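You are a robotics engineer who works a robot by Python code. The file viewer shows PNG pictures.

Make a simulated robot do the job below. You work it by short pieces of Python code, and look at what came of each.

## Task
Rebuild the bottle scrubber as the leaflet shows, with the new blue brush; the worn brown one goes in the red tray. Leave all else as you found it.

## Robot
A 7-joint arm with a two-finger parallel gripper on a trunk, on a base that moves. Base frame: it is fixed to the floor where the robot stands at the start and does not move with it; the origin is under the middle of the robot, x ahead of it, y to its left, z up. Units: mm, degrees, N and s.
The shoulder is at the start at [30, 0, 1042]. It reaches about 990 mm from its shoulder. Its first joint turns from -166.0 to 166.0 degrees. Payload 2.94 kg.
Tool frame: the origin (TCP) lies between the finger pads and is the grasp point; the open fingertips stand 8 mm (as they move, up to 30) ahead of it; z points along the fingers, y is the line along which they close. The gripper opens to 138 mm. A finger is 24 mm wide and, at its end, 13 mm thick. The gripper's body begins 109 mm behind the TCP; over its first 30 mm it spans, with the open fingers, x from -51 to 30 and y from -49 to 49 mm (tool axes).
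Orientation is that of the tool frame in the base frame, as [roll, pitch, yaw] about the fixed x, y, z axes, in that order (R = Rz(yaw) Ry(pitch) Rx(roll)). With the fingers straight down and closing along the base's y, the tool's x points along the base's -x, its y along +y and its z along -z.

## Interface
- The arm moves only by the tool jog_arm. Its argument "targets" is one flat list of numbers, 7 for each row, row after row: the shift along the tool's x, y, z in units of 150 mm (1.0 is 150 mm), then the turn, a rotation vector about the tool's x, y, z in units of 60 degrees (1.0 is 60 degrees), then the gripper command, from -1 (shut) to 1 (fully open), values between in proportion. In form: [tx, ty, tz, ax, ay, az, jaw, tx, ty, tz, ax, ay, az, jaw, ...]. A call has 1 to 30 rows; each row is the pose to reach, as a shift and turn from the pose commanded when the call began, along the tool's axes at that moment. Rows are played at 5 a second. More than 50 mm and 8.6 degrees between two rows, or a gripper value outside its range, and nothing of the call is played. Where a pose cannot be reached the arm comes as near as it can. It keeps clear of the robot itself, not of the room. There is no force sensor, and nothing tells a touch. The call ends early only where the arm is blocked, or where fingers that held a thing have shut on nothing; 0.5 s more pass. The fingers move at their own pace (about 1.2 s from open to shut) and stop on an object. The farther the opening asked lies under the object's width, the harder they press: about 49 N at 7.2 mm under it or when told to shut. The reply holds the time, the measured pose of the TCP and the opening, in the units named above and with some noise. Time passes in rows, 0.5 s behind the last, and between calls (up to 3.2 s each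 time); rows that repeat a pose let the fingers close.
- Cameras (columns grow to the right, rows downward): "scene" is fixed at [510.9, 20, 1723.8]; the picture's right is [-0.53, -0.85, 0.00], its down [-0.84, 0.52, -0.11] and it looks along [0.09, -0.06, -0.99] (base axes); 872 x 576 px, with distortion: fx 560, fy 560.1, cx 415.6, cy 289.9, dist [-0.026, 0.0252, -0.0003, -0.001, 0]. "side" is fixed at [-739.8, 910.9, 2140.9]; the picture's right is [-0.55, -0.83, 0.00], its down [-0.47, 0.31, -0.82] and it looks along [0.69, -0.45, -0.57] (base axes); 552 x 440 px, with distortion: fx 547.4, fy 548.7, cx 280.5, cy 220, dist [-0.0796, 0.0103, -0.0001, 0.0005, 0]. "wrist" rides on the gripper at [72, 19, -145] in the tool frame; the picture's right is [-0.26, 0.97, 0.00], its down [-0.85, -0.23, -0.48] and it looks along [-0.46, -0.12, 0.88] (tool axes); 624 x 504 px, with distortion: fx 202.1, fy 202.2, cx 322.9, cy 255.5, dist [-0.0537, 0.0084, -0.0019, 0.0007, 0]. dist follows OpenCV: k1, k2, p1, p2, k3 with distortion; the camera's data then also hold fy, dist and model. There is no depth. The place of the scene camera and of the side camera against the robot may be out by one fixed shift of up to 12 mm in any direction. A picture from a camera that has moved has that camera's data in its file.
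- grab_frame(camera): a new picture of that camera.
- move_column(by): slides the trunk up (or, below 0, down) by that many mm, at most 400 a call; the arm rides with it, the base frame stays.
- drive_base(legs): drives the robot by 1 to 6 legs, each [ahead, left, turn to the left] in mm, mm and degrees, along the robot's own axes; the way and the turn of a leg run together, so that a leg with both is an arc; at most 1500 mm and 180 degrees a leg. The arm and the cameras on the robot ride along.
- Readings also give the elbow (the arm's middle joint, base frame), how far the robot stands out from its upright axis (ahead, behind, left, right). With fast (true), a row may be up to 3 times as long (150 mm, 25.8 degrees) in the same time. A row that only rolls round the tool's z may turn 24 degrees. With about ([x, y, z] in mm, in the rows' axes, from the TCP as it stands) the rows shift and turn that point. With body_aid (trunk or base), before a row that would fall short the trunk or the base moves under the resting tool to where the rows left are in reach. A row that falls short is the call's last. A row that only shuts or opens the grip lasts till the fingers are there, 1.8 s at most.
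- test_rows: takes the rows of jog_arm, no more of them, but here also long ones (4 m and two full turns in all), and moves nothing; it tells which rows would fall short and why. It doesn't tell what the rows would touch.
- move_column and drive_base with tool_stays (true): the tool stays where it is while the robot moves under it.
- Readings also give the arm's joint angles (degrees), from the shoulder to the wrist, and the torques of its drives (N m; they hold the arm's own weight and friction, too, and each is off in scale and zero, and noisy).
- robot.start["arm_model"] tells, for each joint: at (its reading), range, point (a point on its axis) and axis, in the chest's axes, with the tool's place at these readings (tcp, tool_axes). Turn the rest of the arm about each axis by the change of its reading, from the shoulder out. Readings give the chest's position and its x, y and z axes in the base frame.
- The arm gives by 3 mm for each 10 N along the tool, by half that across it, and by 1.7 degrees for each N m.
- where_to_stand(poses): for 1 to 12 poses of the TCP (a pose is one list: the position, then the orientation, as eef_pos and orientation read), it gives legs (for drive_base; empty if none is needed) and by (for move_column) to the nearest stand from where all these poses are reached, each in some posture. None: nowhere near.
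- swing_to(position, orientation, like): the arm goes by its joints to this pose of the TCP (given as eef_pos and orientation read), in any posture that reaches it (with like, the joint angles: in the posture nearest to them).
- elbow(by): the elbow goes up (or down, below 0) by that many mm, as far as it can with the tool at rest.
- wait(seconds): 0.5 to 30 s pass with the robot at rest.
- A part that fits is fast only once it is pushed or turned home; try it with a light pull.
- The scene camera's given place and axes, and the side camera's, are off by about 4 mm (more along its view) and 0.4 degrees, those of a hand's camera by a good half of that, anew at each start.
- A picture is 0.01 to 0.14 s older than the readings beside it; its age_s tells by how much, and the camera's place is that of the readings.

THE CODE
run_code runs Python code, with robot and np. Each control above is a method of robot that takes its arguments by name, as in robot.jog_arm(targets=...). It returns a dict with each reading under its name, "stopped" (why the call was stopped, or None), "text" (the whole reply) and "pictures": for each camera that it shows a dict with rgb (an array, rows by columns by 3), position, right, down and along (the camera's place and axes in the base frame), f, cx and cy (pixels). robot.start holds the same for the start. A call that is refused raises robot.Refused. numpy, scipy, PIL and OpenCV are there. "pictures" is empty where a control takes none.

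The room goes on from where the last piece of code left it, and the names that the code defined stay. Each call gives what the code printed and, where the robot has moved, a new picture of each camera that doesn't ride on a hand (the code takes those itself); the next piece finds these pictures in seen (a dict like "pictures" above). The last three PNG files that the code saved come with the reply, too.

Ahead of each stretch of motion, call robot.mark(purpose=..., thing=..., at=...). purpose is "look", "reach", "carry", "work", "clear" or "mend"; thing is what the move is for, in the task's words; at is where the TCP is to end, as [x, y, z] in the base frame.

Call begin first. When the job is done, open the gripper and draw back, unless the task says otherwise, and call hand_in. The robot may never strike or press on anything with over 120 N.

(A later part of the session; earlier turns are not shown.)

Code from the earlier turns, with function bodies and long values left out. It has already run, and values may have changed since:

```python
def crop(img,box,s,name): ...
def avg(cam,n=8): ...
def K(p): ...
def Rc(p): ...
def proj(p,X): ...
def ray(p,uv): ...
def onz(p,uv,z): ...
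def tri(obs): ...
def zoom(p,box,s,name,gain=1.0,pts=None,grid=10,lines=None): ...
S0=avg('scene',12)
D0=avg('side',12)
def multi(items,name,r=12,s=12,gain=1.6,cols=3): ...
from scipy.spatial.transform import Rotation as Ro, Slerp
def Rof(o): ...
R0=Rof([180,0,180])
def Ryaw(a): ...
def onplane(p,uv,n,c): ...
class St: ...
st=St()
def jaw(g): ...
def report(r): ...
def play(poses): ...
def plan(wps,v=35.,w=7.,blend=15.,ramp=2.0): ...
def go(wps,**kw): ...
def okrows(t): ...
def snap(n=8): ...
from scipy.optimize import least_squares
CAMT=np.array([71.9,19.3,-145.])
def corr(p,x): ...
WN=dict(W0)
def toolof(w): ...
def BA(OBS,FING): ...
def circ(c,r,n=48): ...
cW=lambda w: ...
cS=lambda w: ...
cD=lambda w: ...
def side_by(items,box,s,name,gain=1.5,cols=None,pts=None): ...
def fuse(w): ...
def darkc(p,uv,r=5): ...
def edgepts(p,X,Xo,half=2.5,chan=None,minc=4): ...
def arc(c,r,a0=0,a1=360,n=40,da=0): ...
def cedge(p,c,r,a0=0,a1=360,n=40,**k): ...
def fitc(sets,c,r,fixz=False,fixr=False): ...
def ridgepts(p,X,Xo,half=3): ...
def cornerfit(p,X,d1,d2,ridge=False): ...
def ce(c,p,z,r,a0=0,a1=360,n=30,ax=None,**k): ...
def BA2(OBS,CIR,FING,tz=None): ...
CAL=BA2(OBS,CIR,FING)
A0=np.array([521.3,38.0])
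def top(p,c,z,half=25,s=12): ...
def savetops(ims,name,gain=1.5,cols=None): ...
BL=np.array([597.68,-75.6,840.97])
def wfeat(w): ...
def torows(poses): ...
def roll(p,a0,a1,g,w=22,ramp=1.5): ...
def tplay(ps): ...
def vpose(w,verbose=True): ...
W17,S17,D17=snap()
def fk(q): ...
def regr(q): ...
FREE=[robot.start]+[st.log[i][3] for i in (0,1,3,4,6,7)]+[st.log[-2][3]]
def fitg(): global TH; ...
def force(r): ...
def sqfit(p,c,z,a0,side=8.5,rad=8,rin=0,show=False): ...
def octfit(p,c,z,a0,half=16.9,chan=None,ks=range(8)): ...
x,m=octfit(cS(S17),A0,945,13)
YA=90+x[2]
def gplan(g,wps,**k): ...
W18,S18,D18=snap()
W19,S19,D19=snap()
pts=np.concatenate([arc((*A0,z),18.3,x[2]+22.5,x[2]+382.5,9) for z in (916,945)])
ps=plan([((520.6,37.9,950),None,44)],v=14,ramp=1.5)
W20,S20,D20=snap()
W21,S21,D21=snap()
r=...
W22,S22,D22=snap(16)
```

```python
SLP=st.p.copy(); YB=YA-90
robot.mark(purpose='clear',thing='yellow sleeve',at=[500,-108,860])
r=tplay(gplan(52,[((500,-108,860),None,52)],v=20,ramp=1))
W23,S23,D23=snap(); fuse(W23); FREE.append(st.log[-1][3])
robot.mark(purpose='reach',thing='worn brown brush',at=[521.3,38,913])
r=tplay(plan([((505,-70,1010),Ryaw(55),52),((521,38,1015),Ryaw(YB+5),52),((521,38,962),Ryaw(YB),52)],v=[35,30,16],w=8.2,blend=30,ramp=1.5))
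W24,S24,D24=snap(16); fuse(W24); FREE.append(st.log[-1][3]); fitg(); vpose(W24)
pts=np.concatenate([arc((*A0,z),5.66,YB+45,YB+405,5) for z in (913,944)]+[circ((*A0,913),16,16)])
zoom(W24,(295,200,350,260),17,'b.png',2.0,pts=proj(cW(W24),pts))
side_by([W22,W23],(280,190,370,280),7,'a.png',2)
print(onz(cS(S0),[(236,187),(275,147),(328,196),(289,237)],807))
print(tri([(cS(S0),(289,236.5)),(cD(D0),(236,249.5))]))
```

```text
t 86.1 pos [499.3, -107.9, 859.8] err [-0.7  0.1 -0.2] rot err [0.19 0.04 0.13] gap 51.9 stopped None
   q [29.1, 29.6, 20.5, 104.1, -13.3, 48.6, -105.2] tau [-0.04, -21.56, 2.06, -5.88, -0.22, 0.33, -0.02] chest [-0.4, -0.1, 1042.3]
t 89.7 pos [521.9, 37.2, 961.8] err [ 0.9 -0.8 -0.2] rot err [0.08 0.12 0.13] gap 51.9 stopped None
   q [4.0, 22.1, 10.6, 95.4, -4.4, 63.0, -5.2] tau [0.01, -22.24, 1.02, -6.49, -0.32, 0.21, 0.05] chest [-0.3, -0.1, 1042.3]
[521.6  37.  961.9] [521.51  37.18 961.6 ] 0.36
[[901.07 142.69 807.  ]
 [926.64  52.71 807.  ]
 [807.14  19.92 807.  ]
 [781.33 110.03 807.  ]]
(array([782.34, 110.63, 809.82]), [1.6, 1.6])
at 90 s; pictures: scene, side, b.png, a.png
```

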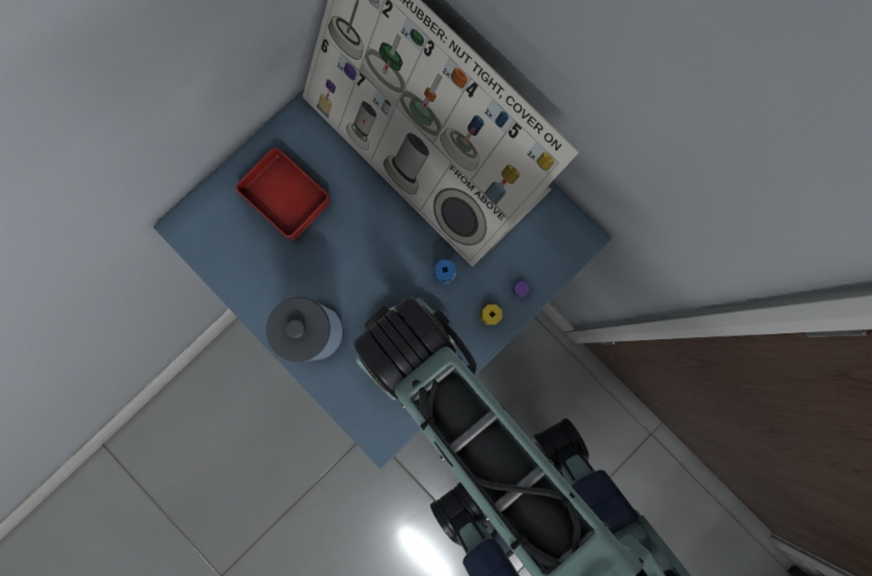

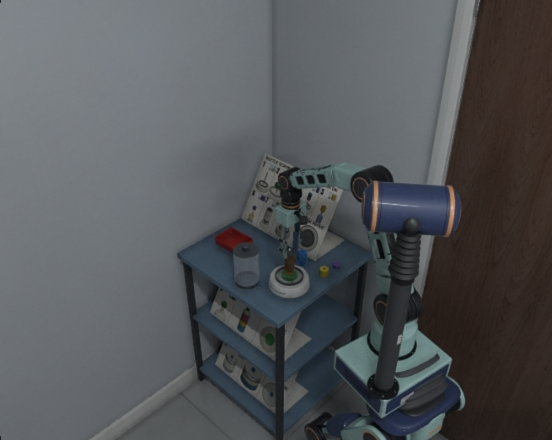

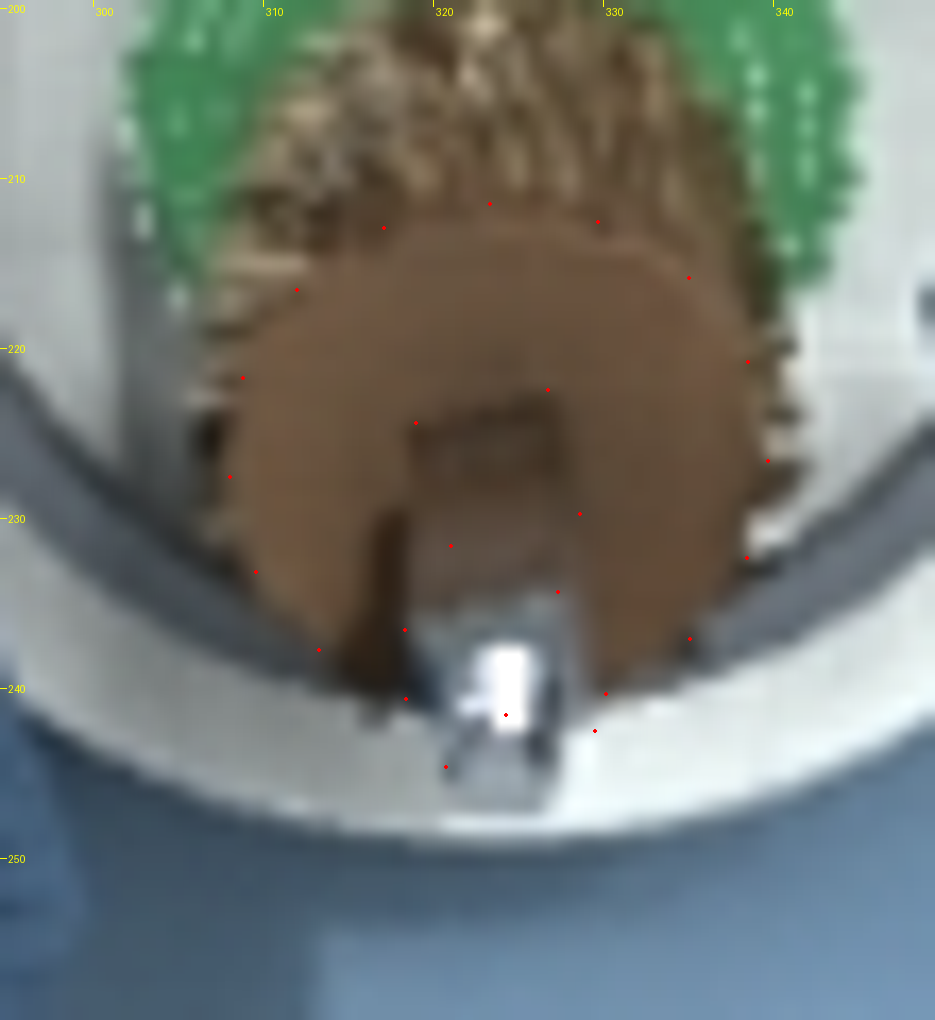

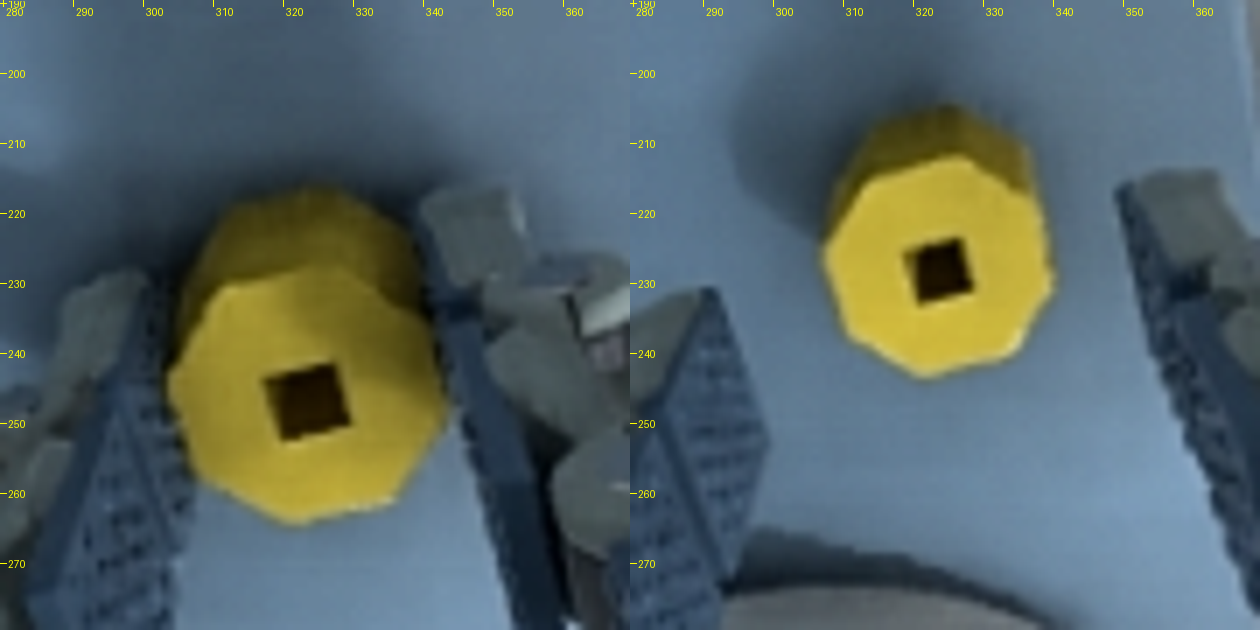

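```python
robot.mark(purpose='reach',thing='worn brown brush',at=[521,38,913])
ps=plan([((520.9,38.5,913),None,44)],v=16,ramp=1.5); ps.append((ps[-1][0],ps[-1][1],0))
r=tplay(ps); print(force(r))
W25,S25,D25=snap(16); fuse(W25); vpose(W25)
robot.mark(purpose='carry',thing='worn brown brush',at=[806,70,846])
r=tplay(plan([((521.0,38.4,997),None,0)],v=14,ramp=2)); print(force(r))
W26,S26,D26=snap(16); fuse(W26); vpose(W26)
side_by([W25,W26],(270,135,380,280),6.5,'a.png',1.8)
side_by([D25,D26],(260,215,320,305),10,'c.png')
```

```text
t 91.6 pos [521.3, 37.5, 912.9] err [ 0.4 -1.  -0.1] rot err [-0.04  0.19  0.23] gap 35.6 stopped None
   q [3.4, 25.4, 10.1, 99.1, -5.2, 56.1, -4.5] tau [-0.21, -22.62, 0.83, -6.1, -0.15, 0.3, 0.09] chest [-0.4, -0.1, 1042.3]
[ 0.26 -0.14 -0.04]
[521.37  37.64 913.42] [520.58  38.06 913.1 ] 0.31
t 93.9 pos [521.2, 37.0, 995.5] err [ 0.2 -1.4 -1.5] rot err [0.07 0.12 0.23] gap 35.6 stopped None
   q [3.9, 20.4, 10.5, 91.9, -3.8, 68.1, -5.7] tau [-0.23, -21.19, 0.79, -7.21, -0.41, 0.36, 0.1] chest [-0.4, -0.0, 1042.3]
[ 0.31  0.49 -0.25]
[521.48  37.55 996.31] [521.73  37.75 995.85] 0.35
at 94 s; pictures: scene, side, a.png, c.png
```

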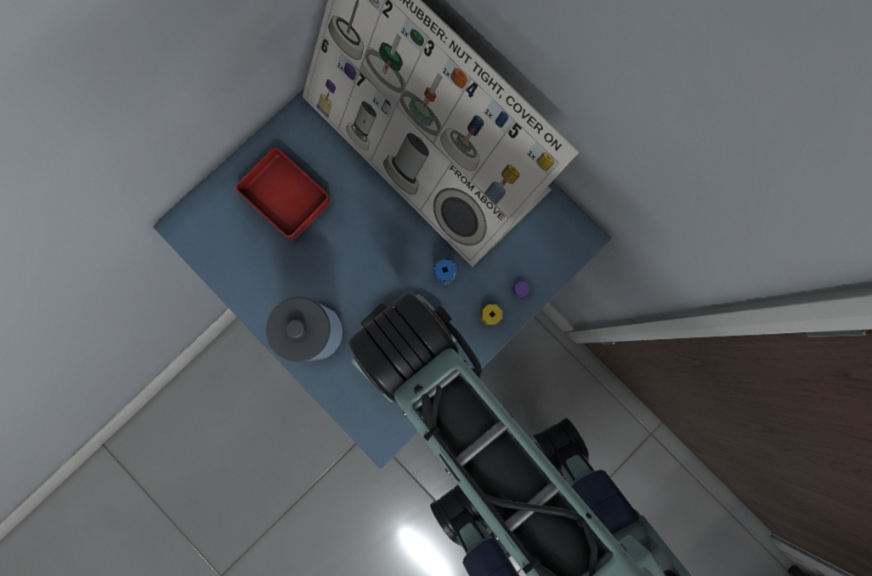

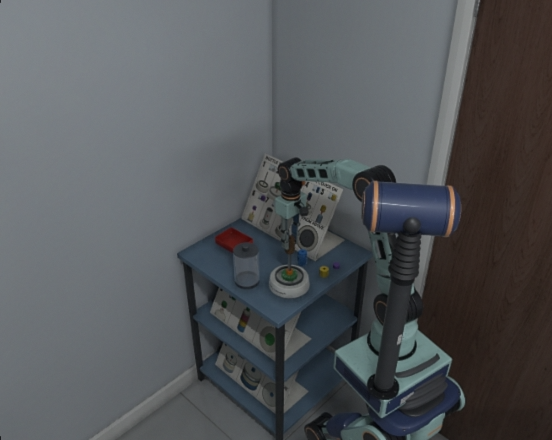

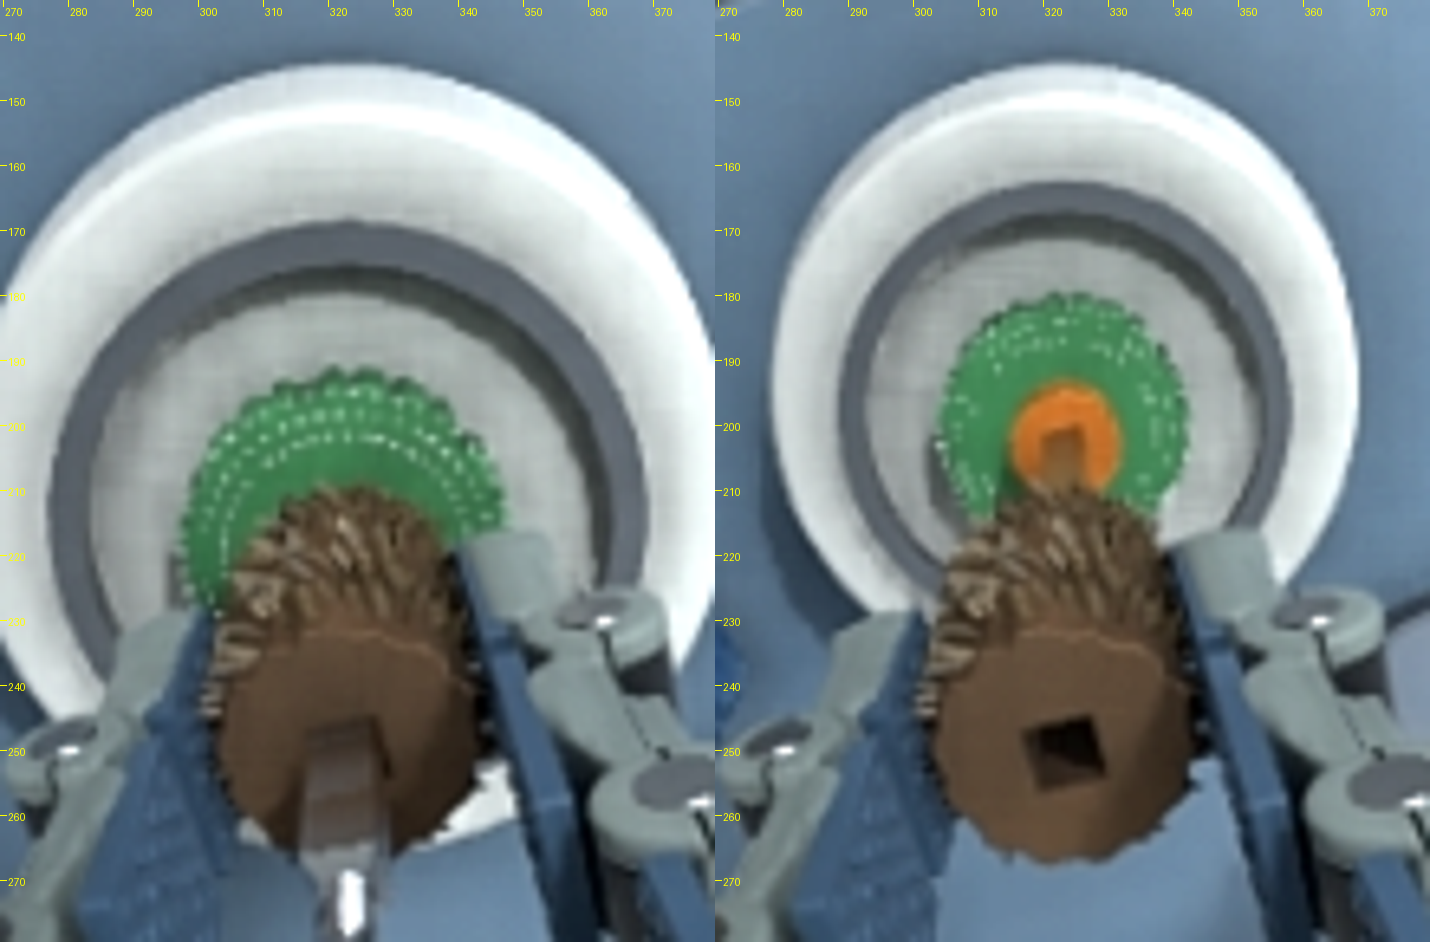

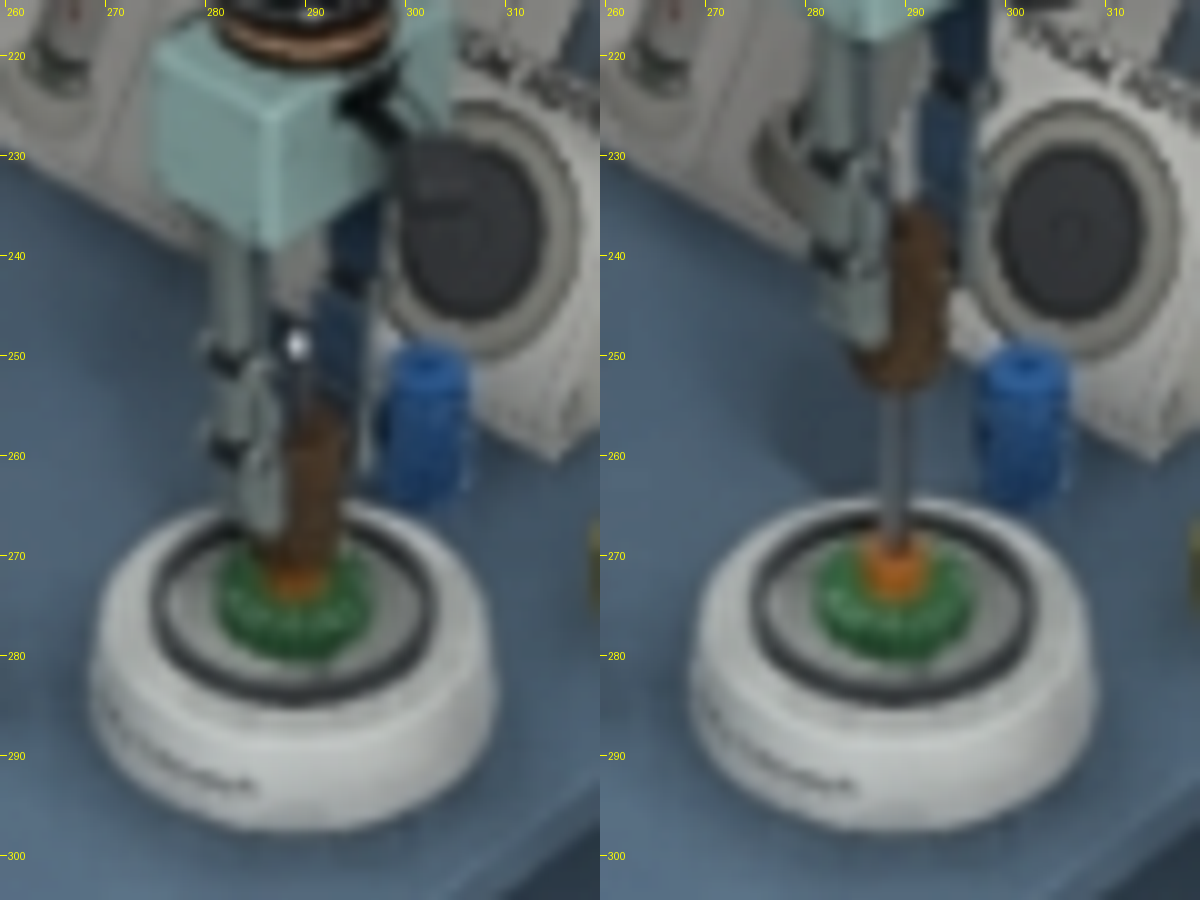

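```python
def Rtilt(yaw,t): return Ro.from_euler('z',yaw,degrees=True).as_matrix()@Ro.from_euler('y',-t,degrees=True).as_matrix()@R0
def trayplan(t,b=(829,74.5)):
    R=Rtilt(YB,t); B=np.array([b[0],b[1],782+17.5*np.sin(np.radians(t))]); T=B-62*R[:,2]
    return T,R,plan([((521,38.4,1048),None,0),((660,35,1010),Rtilt(YB,t*.7),0),(T+[-5,-1,70],R,0),(T+[0,0,12],R,0)],v=[14,32,32,16],blend=20,ramp=1.5)
for t in (16,17,18,19,20,21,22):
    T,R,ps=trayplan(t); print(t,T,len(ps),robot.test_rows(targets=torows(ps))['text'][:170])
print('camera',T+R@CAMT)
```

```text
16 [812.34  70.69 846.42] 19 would fall short: row 15, 16, 17, 18 (row 15: the arm is stretched; short by 10.0 mm and 0.0 degrees; another posture of the arm reaches the last pose; with body_aid the 
17 [811.33  70.46 846.41] 19 every row is in reach
18 [810.32  70.23 846.37] 19 every row is in reach
19 [809.32  70.   846.32] 19 every row is in reach
20 [808.33  69.78 846.25] 19 every row is in reach
21 [807.34  69.55 846.15] 19 every row is in reach
22 [806.36  69.33 846.04] 19 every row is in reach
camera [684.12  61.19 953.55]
at 94 s; pictures: scene, side
```

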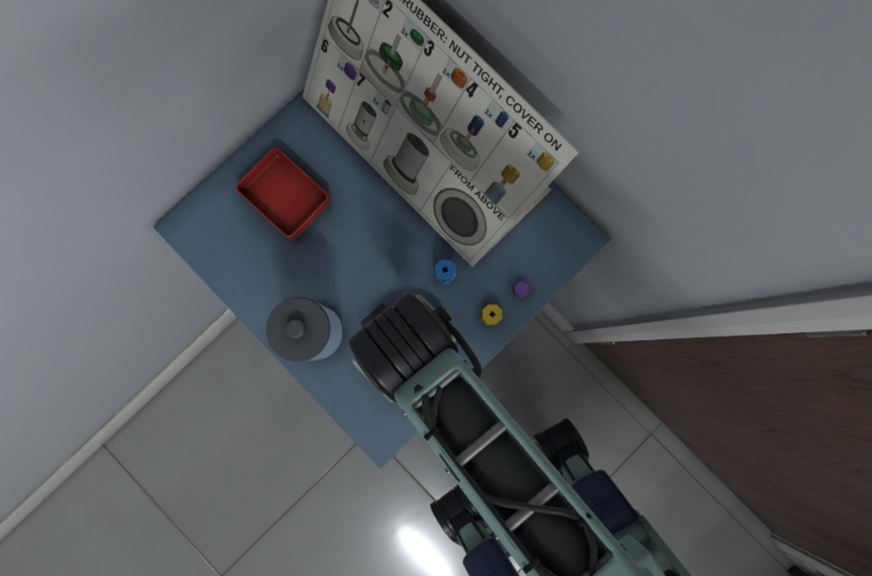

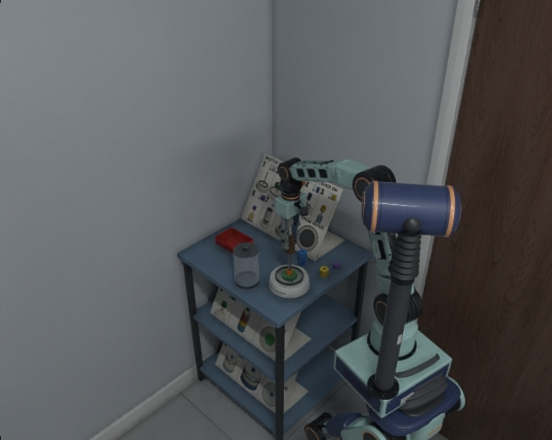

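```python
T,RT,_=trayplan(18)
robot.mark(purpose='carry',thing='worn brown brush',at=T.tolist())
ps=plan([((521,38.4,1048),None,0),((660,35,1010),Rtilt(YB,12.6),0),(T+[-5,-1,70],RT,0),(T+[0,0,12],RT,0),(T+[0,0,1],RT,0)],v=[14,32,32,16,5],blend=20,ramp=1.5)
r=tplay(ps); print(force(r))
W27,S27,D27=snap(); fuse(W27)
zoom(W27,(230,160,420,340),6,'a.png',1.8)
zoom(S27,(220,130,350,260),7,'b.png',1.7)
zoom(D27,(200,200,320,305),9,'c.png',1.6)
```

```text
t 98.4 pos [810.1, 70.1, 849.0] err [-0.22 -0.13  1.63] rot err [-0.   -0.    0.03] gap 35.6 stopped None
   q [-1.7, 70.3, 9.9, 29.7, -7.3, 62.6, -6.9] tau [-0.42, -36.23, 0.86, -8.01, -0.19, -0.16, 0.05] chest [-0.5, -0.1, 1042.8]
[ 0.02  0.02 -1.97]
at 98 s; pictures: scene, side, a.png, b.png, c.png
```

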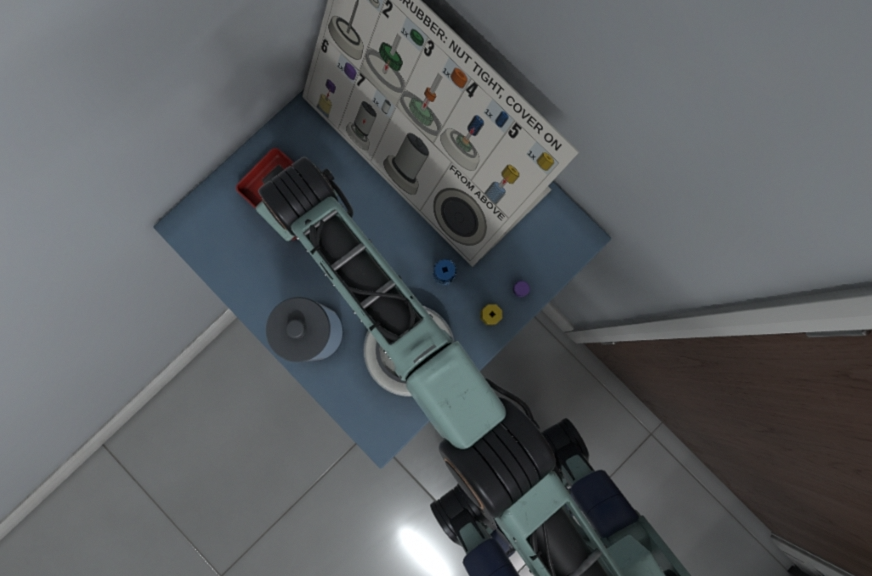

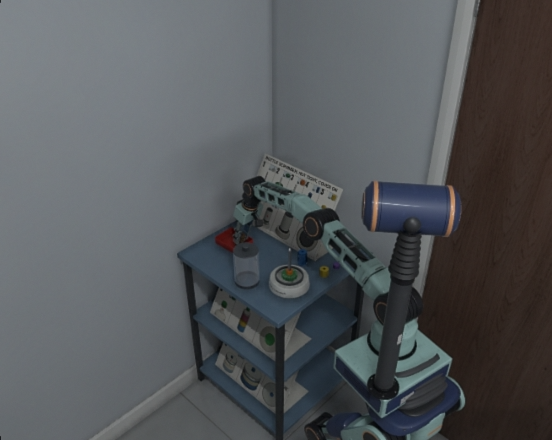

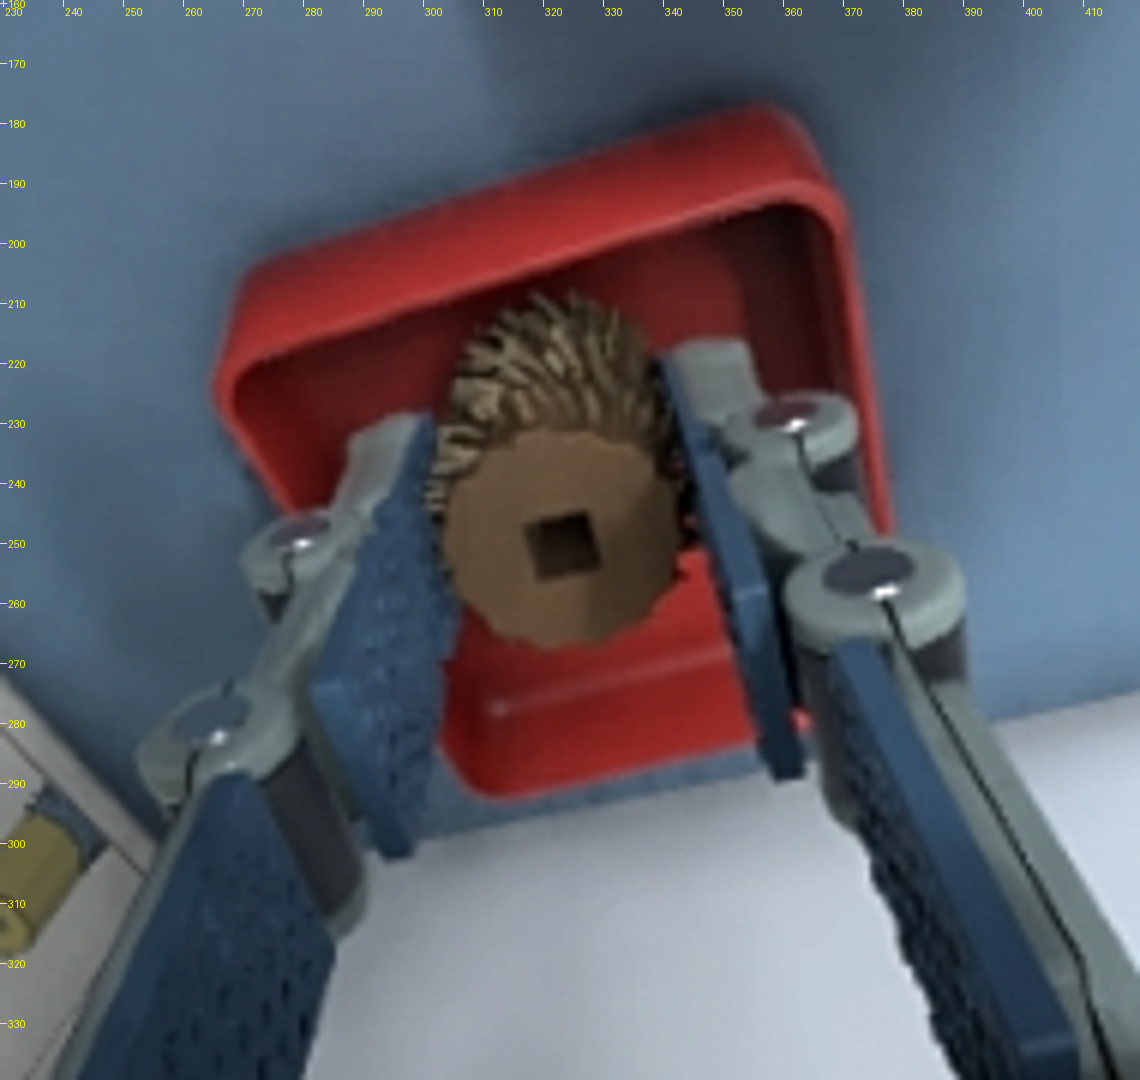

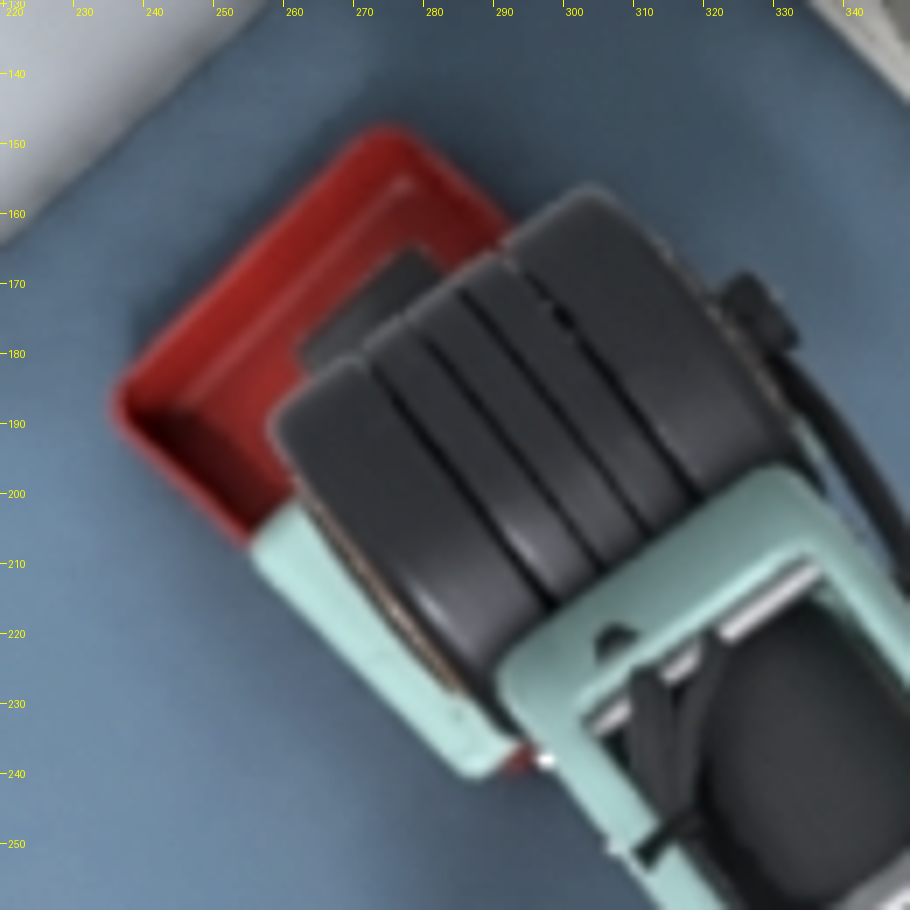

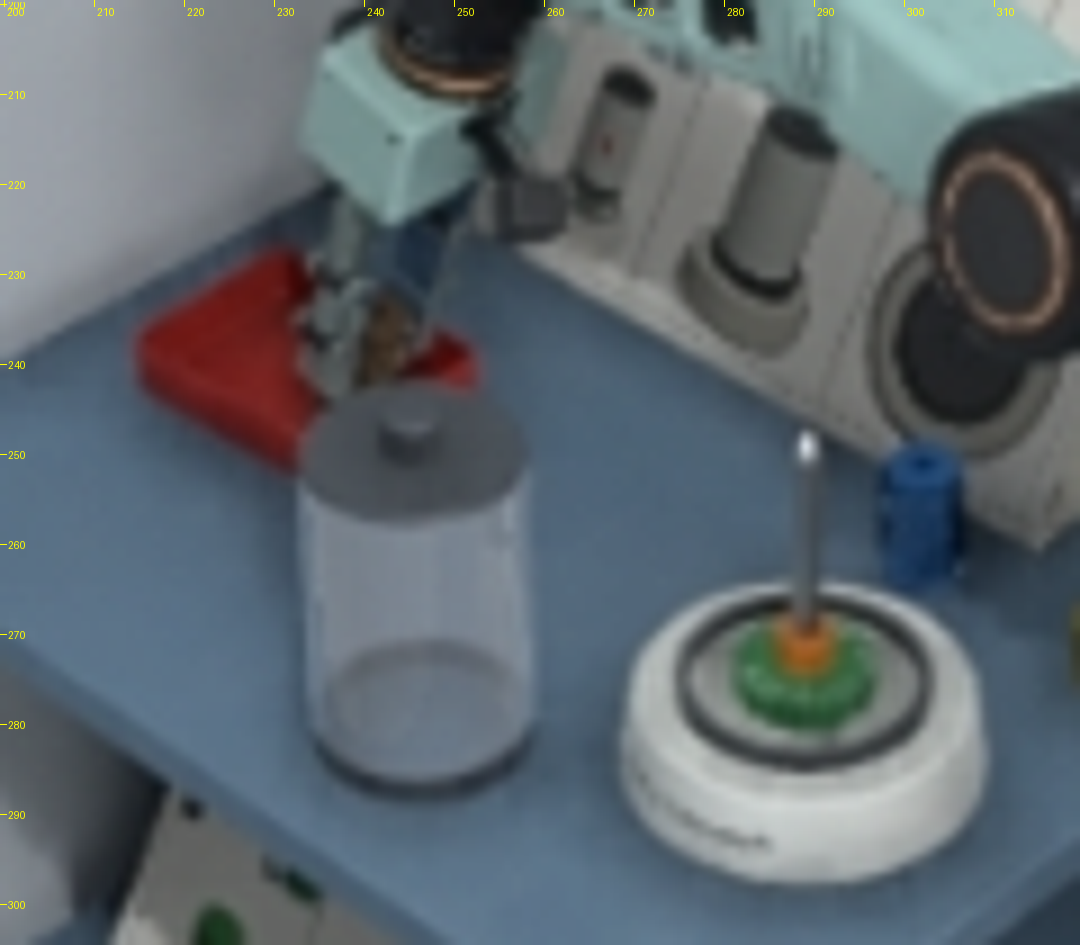

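```python
FREE.append(st.log[-1][3]); fitg()
robot.mark(purpose='carry',thing='worn brown brush',at=(T+[0,0,-2]).tolist())
r=tplay([(T+[0,0,-.5],RT,0),(T+[0,0,-2],RT,0)]); F=force(r); print(F)
if F[2]>2:
    robot.mark(purpose='clear',thing='worn brown brush',at=(T+[-12,-3,58]).tolist())
    r=tplay(gplan(50,[(T+[-12,-3,58],None,52)],v=16,ramp=1.5))
W28,S28,D28=snap(); fuse(W28)
zoom(W28,(230,160,420,340),6,'a.png',1.8)
```

```text
t 99.2 pos [811.0, 71.5, 845.1] err [0.68 1.27 0.73] rot err [0.07 0.12 0.06] gap 35.6 stopped None
   q [-1.7, 70.5, 9.9, 29.8, -7.3, 62.4, -6.9] tau [-0.19, -35.55, 1.22, -7.6, -0.17, -0.31, 0.04] chest [-0.5, -0.1, 1042.8]
[-0.61 -0.15  0.39]
at 99 s; pictures: scene, side, a.png
```

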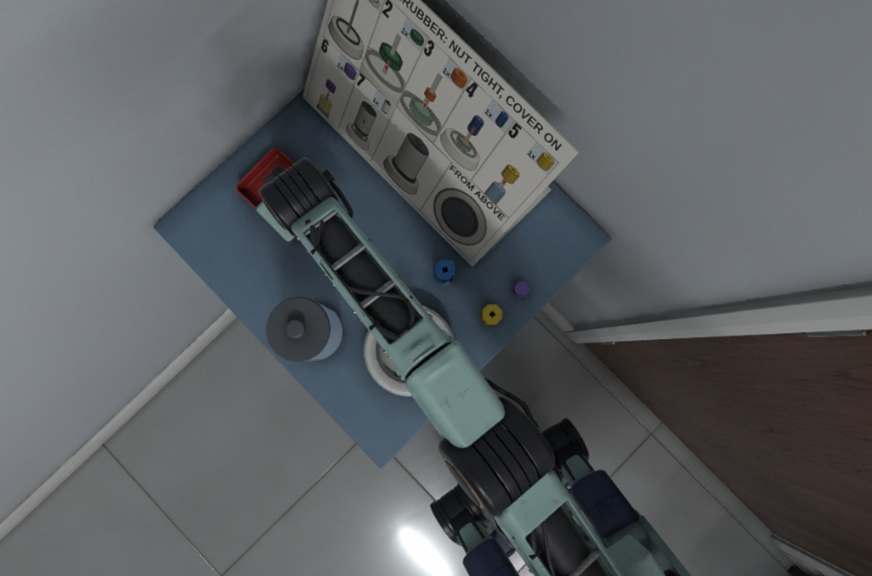

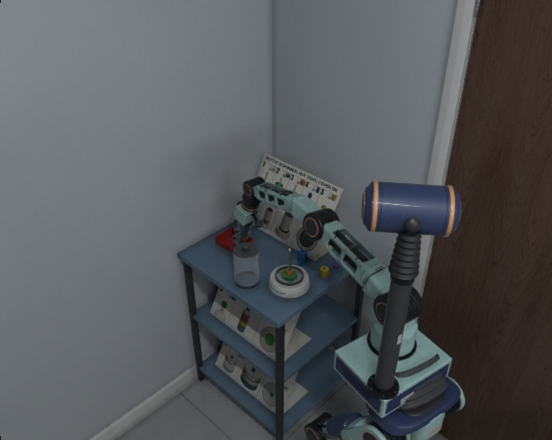

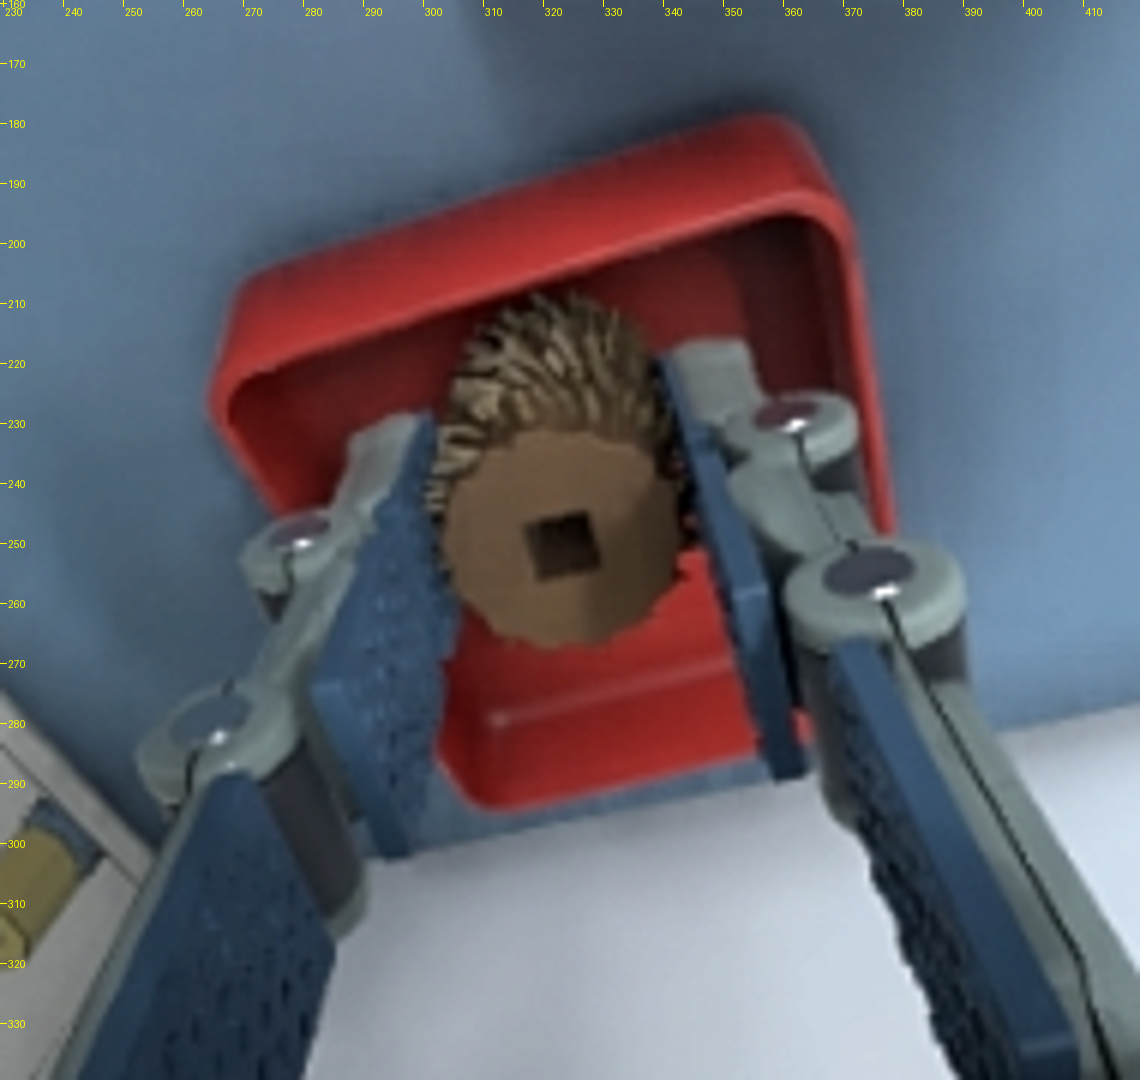

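```python
robot.mark(purpose='carry',thing='worn brown brush',at=(T+[0,0,-5.5]).tolist())
r=tplay([(T+[0,0,-4],RT,0),(T+[0,0,-5.5],RT,0)]); F=force(r); print(F)
if F[2]>2:
    robot.mark(purpose='clear',thing='worn brown brush',at=(T+[-12,-3,58]).tolist())
    r=tplay(gplan(48,[(T+[-12,-3,58],None,52)],v=16,ramp=1.5))
W28,S28,D28=snap(); fuse(W28)
zoom(W28,(230,160,420,340),6,'a.png',1.8)
```

```text
t 99.6 pos [811.5, 71.6, 844.8] err [1.18 1.37 3.93] rot err [ 0.02 -0.1   0.03] gap 35.6 stopped None
   q [-1.7, 70.8, 9.9, 29.3, -7.3, 62.4, -7.0] tau [-0.08, -32.46, 1.06, -5.81, -0.22, -0.07, 0.09] chest [-1.6, -0.8, 1042.1]
[-0.97 -0.16  4.63]
t 101.7 pos [800.0, 66.5, 906.1] err [ 1.68 -0.73  1.73] rot err [ 0.02 -0.1   0.03] gap 51.1 stopped None
   q [-1.2, 63.7, 10.0, 33.4, -6.9, 65.4, -6.8] tau [0.11, -35.37, 0.95, -7.9, -0.13, -0.16, 0.0] chest [-1.2, -0.7, 1042.0]
at 102 s; pictures: scene, side, a.png
```

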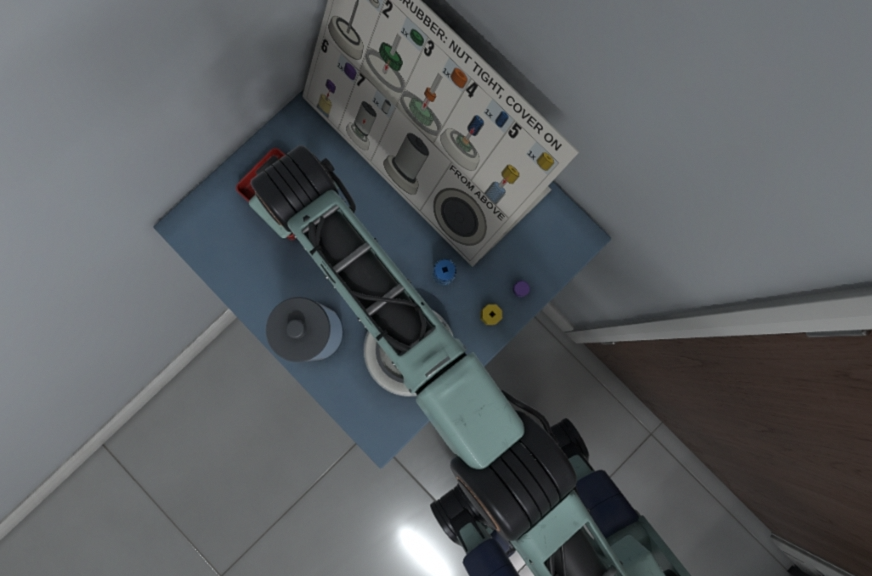

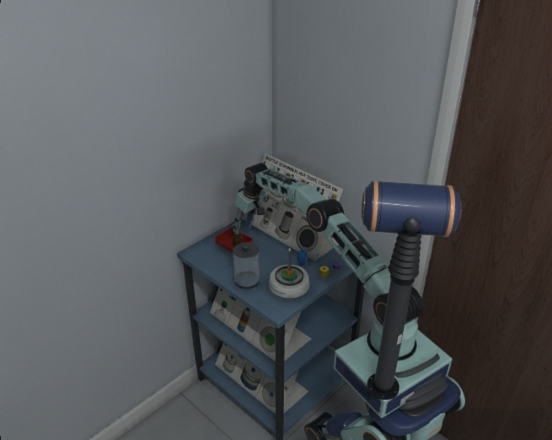

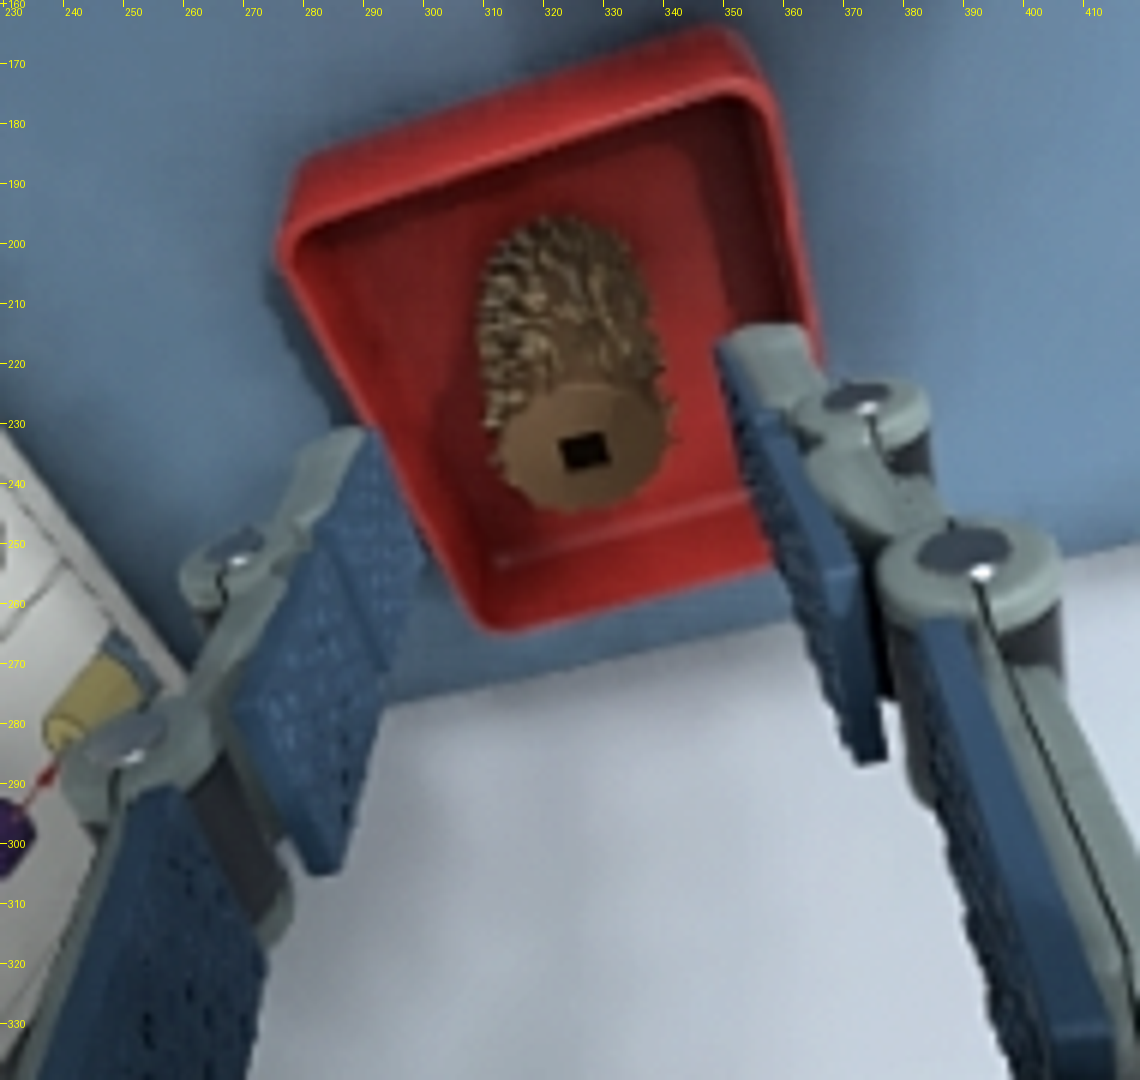

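```python
FREE.append(st.log[-1][3])
YG=-15.7
robot.mark(purpose='reach',thing='new blue brush',at=[597.8,-75.8,841])
r=tplay(plan([((740,25,935),Rtilt(4,13),52),((597.8,-75.8,925),Ryaw(YG),52),((597.8,-75.8,880),None,52)],v=[30,32,16],blend=30,ramp=1.5))
W29,S29,D29=snap(16); fuse(W29); FREE.append(st.log[-1][3]); fitg()
print(W29['tool'][0],sqfit(cW(W29),BL,841,-15))
def inhand(w):
    """camera in an upright frame tied to the tool (yaw 0), origin at the TCP"""
    q=corr(WN,CAL['W']); q['position']=R0@q['position']
    for k in('right','down','along'): q[k]=R0@q[k]
    q['rgbf']=w['rgbf']; q['rgb']=w['rgb']; return q
for w in (W26,W27): print('old in hand',sqfit(inhand(w),(0,0),0,0))
for w in (W21,W22): print('sleeve in hand',sqfit(inhand(w),(0,0),-6,0))
print('blue',sqfit(inhand(W29),(0,0),-39,0))
zoom(W29,(240,160,400,300),7,'a.png',1.6)
zoom(S29,(383,324,433,374),18,'b.png',2)
```

```text
t 104.6 pos [597.4, -74.7, 879.9] err [-0.4  1.1 -0.1] rot err [-0.   0.  -0.2] gap 51.1 stopped None
   q [9.2, 39.1, 2.6, 81.5, -2.0, 59.4, 9.6] tau [-0.54, -28.84, 0.39, -6.0, -0.24, 0.22, 0.04] chest [-1.1, -0.7, 1042.0]
[597.44 -75.19 879.61] (array([584.35, -57.41,   0.89,  43.58,   5.07,  58.4 ,  65.64]), 0.5)
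old in hand (array([ 1.14,  0.36,  0.62,  8.81,  0.66, 43.52,  9.78]), 4.5)
old in hand (array([ 1.42,  0.4 , -0.34,  9.16,  0.64, 43.15, 10.86]), 4.4)
sleeve in hand (array([ 0.99,  0.52, -1.58,  8.72,  0.39, 72.41, 13.41]), 13.1)
sleeve in hand (array([ 1.1 ,  0.35, -0.48,  8.77,  0.28, 65.63, 11.  ]), 5.8)
blue (array([-8.51,  8.57, 19.14, 28.59,  4.85, 58.79, 65.63]), 0.5)
at 105 s; pictures: scene, side, a.png, b.png
```

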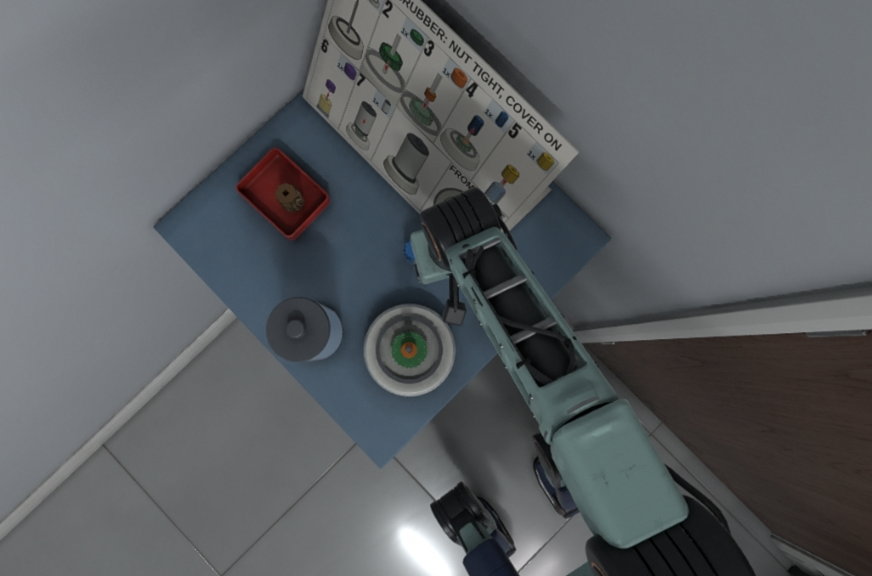

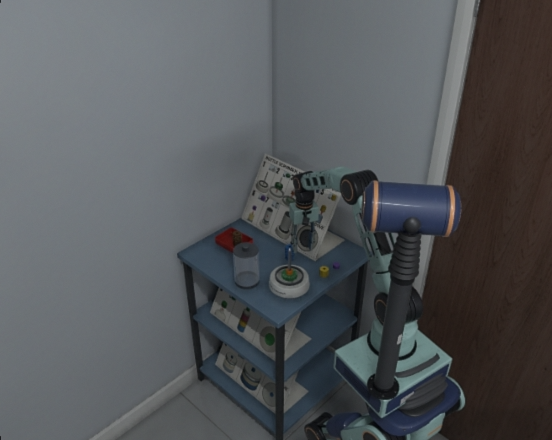

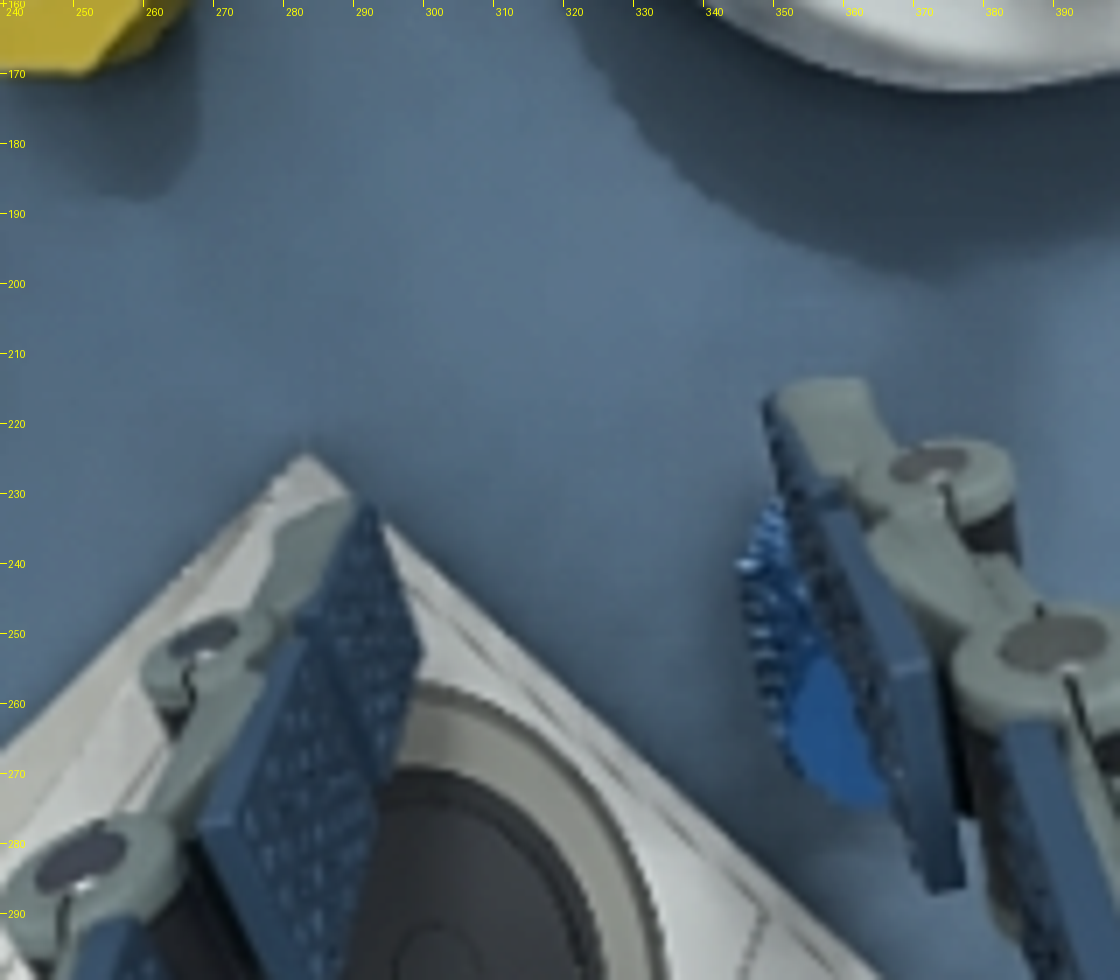

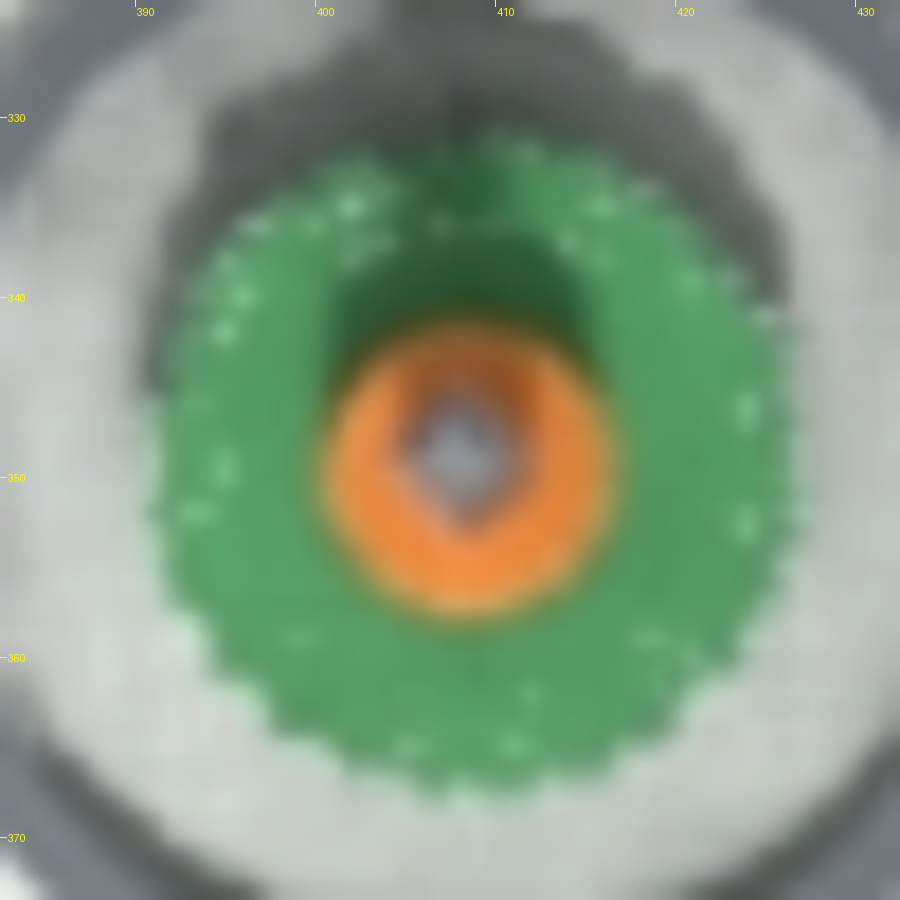

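```python
W30,S30,D30=snap(16); fuse(W30)
side_by([S28,S30],(380,215,480,305),7,'a.png',1.7)
side_by([D28,D30],(262,215,345,305),8.5,'b.png',1.7)
zoom(W30,(0,0,624,400),2,'c.png',1.4,grid=20)
print(onz(cW(W30),[(352.5,263),(363,274.5),(356,252)],841),onz(cS(S30),[(404,250)],841))
```

```text
[[644.06 -66.78 841.  ]
 [662.91 -63.5  841.  ]
 [634.24 -57.85 841.  ]] [[657.71 -37.41 841.  ]]
at 105 s; pictures: a.png, b.png, c.png
```

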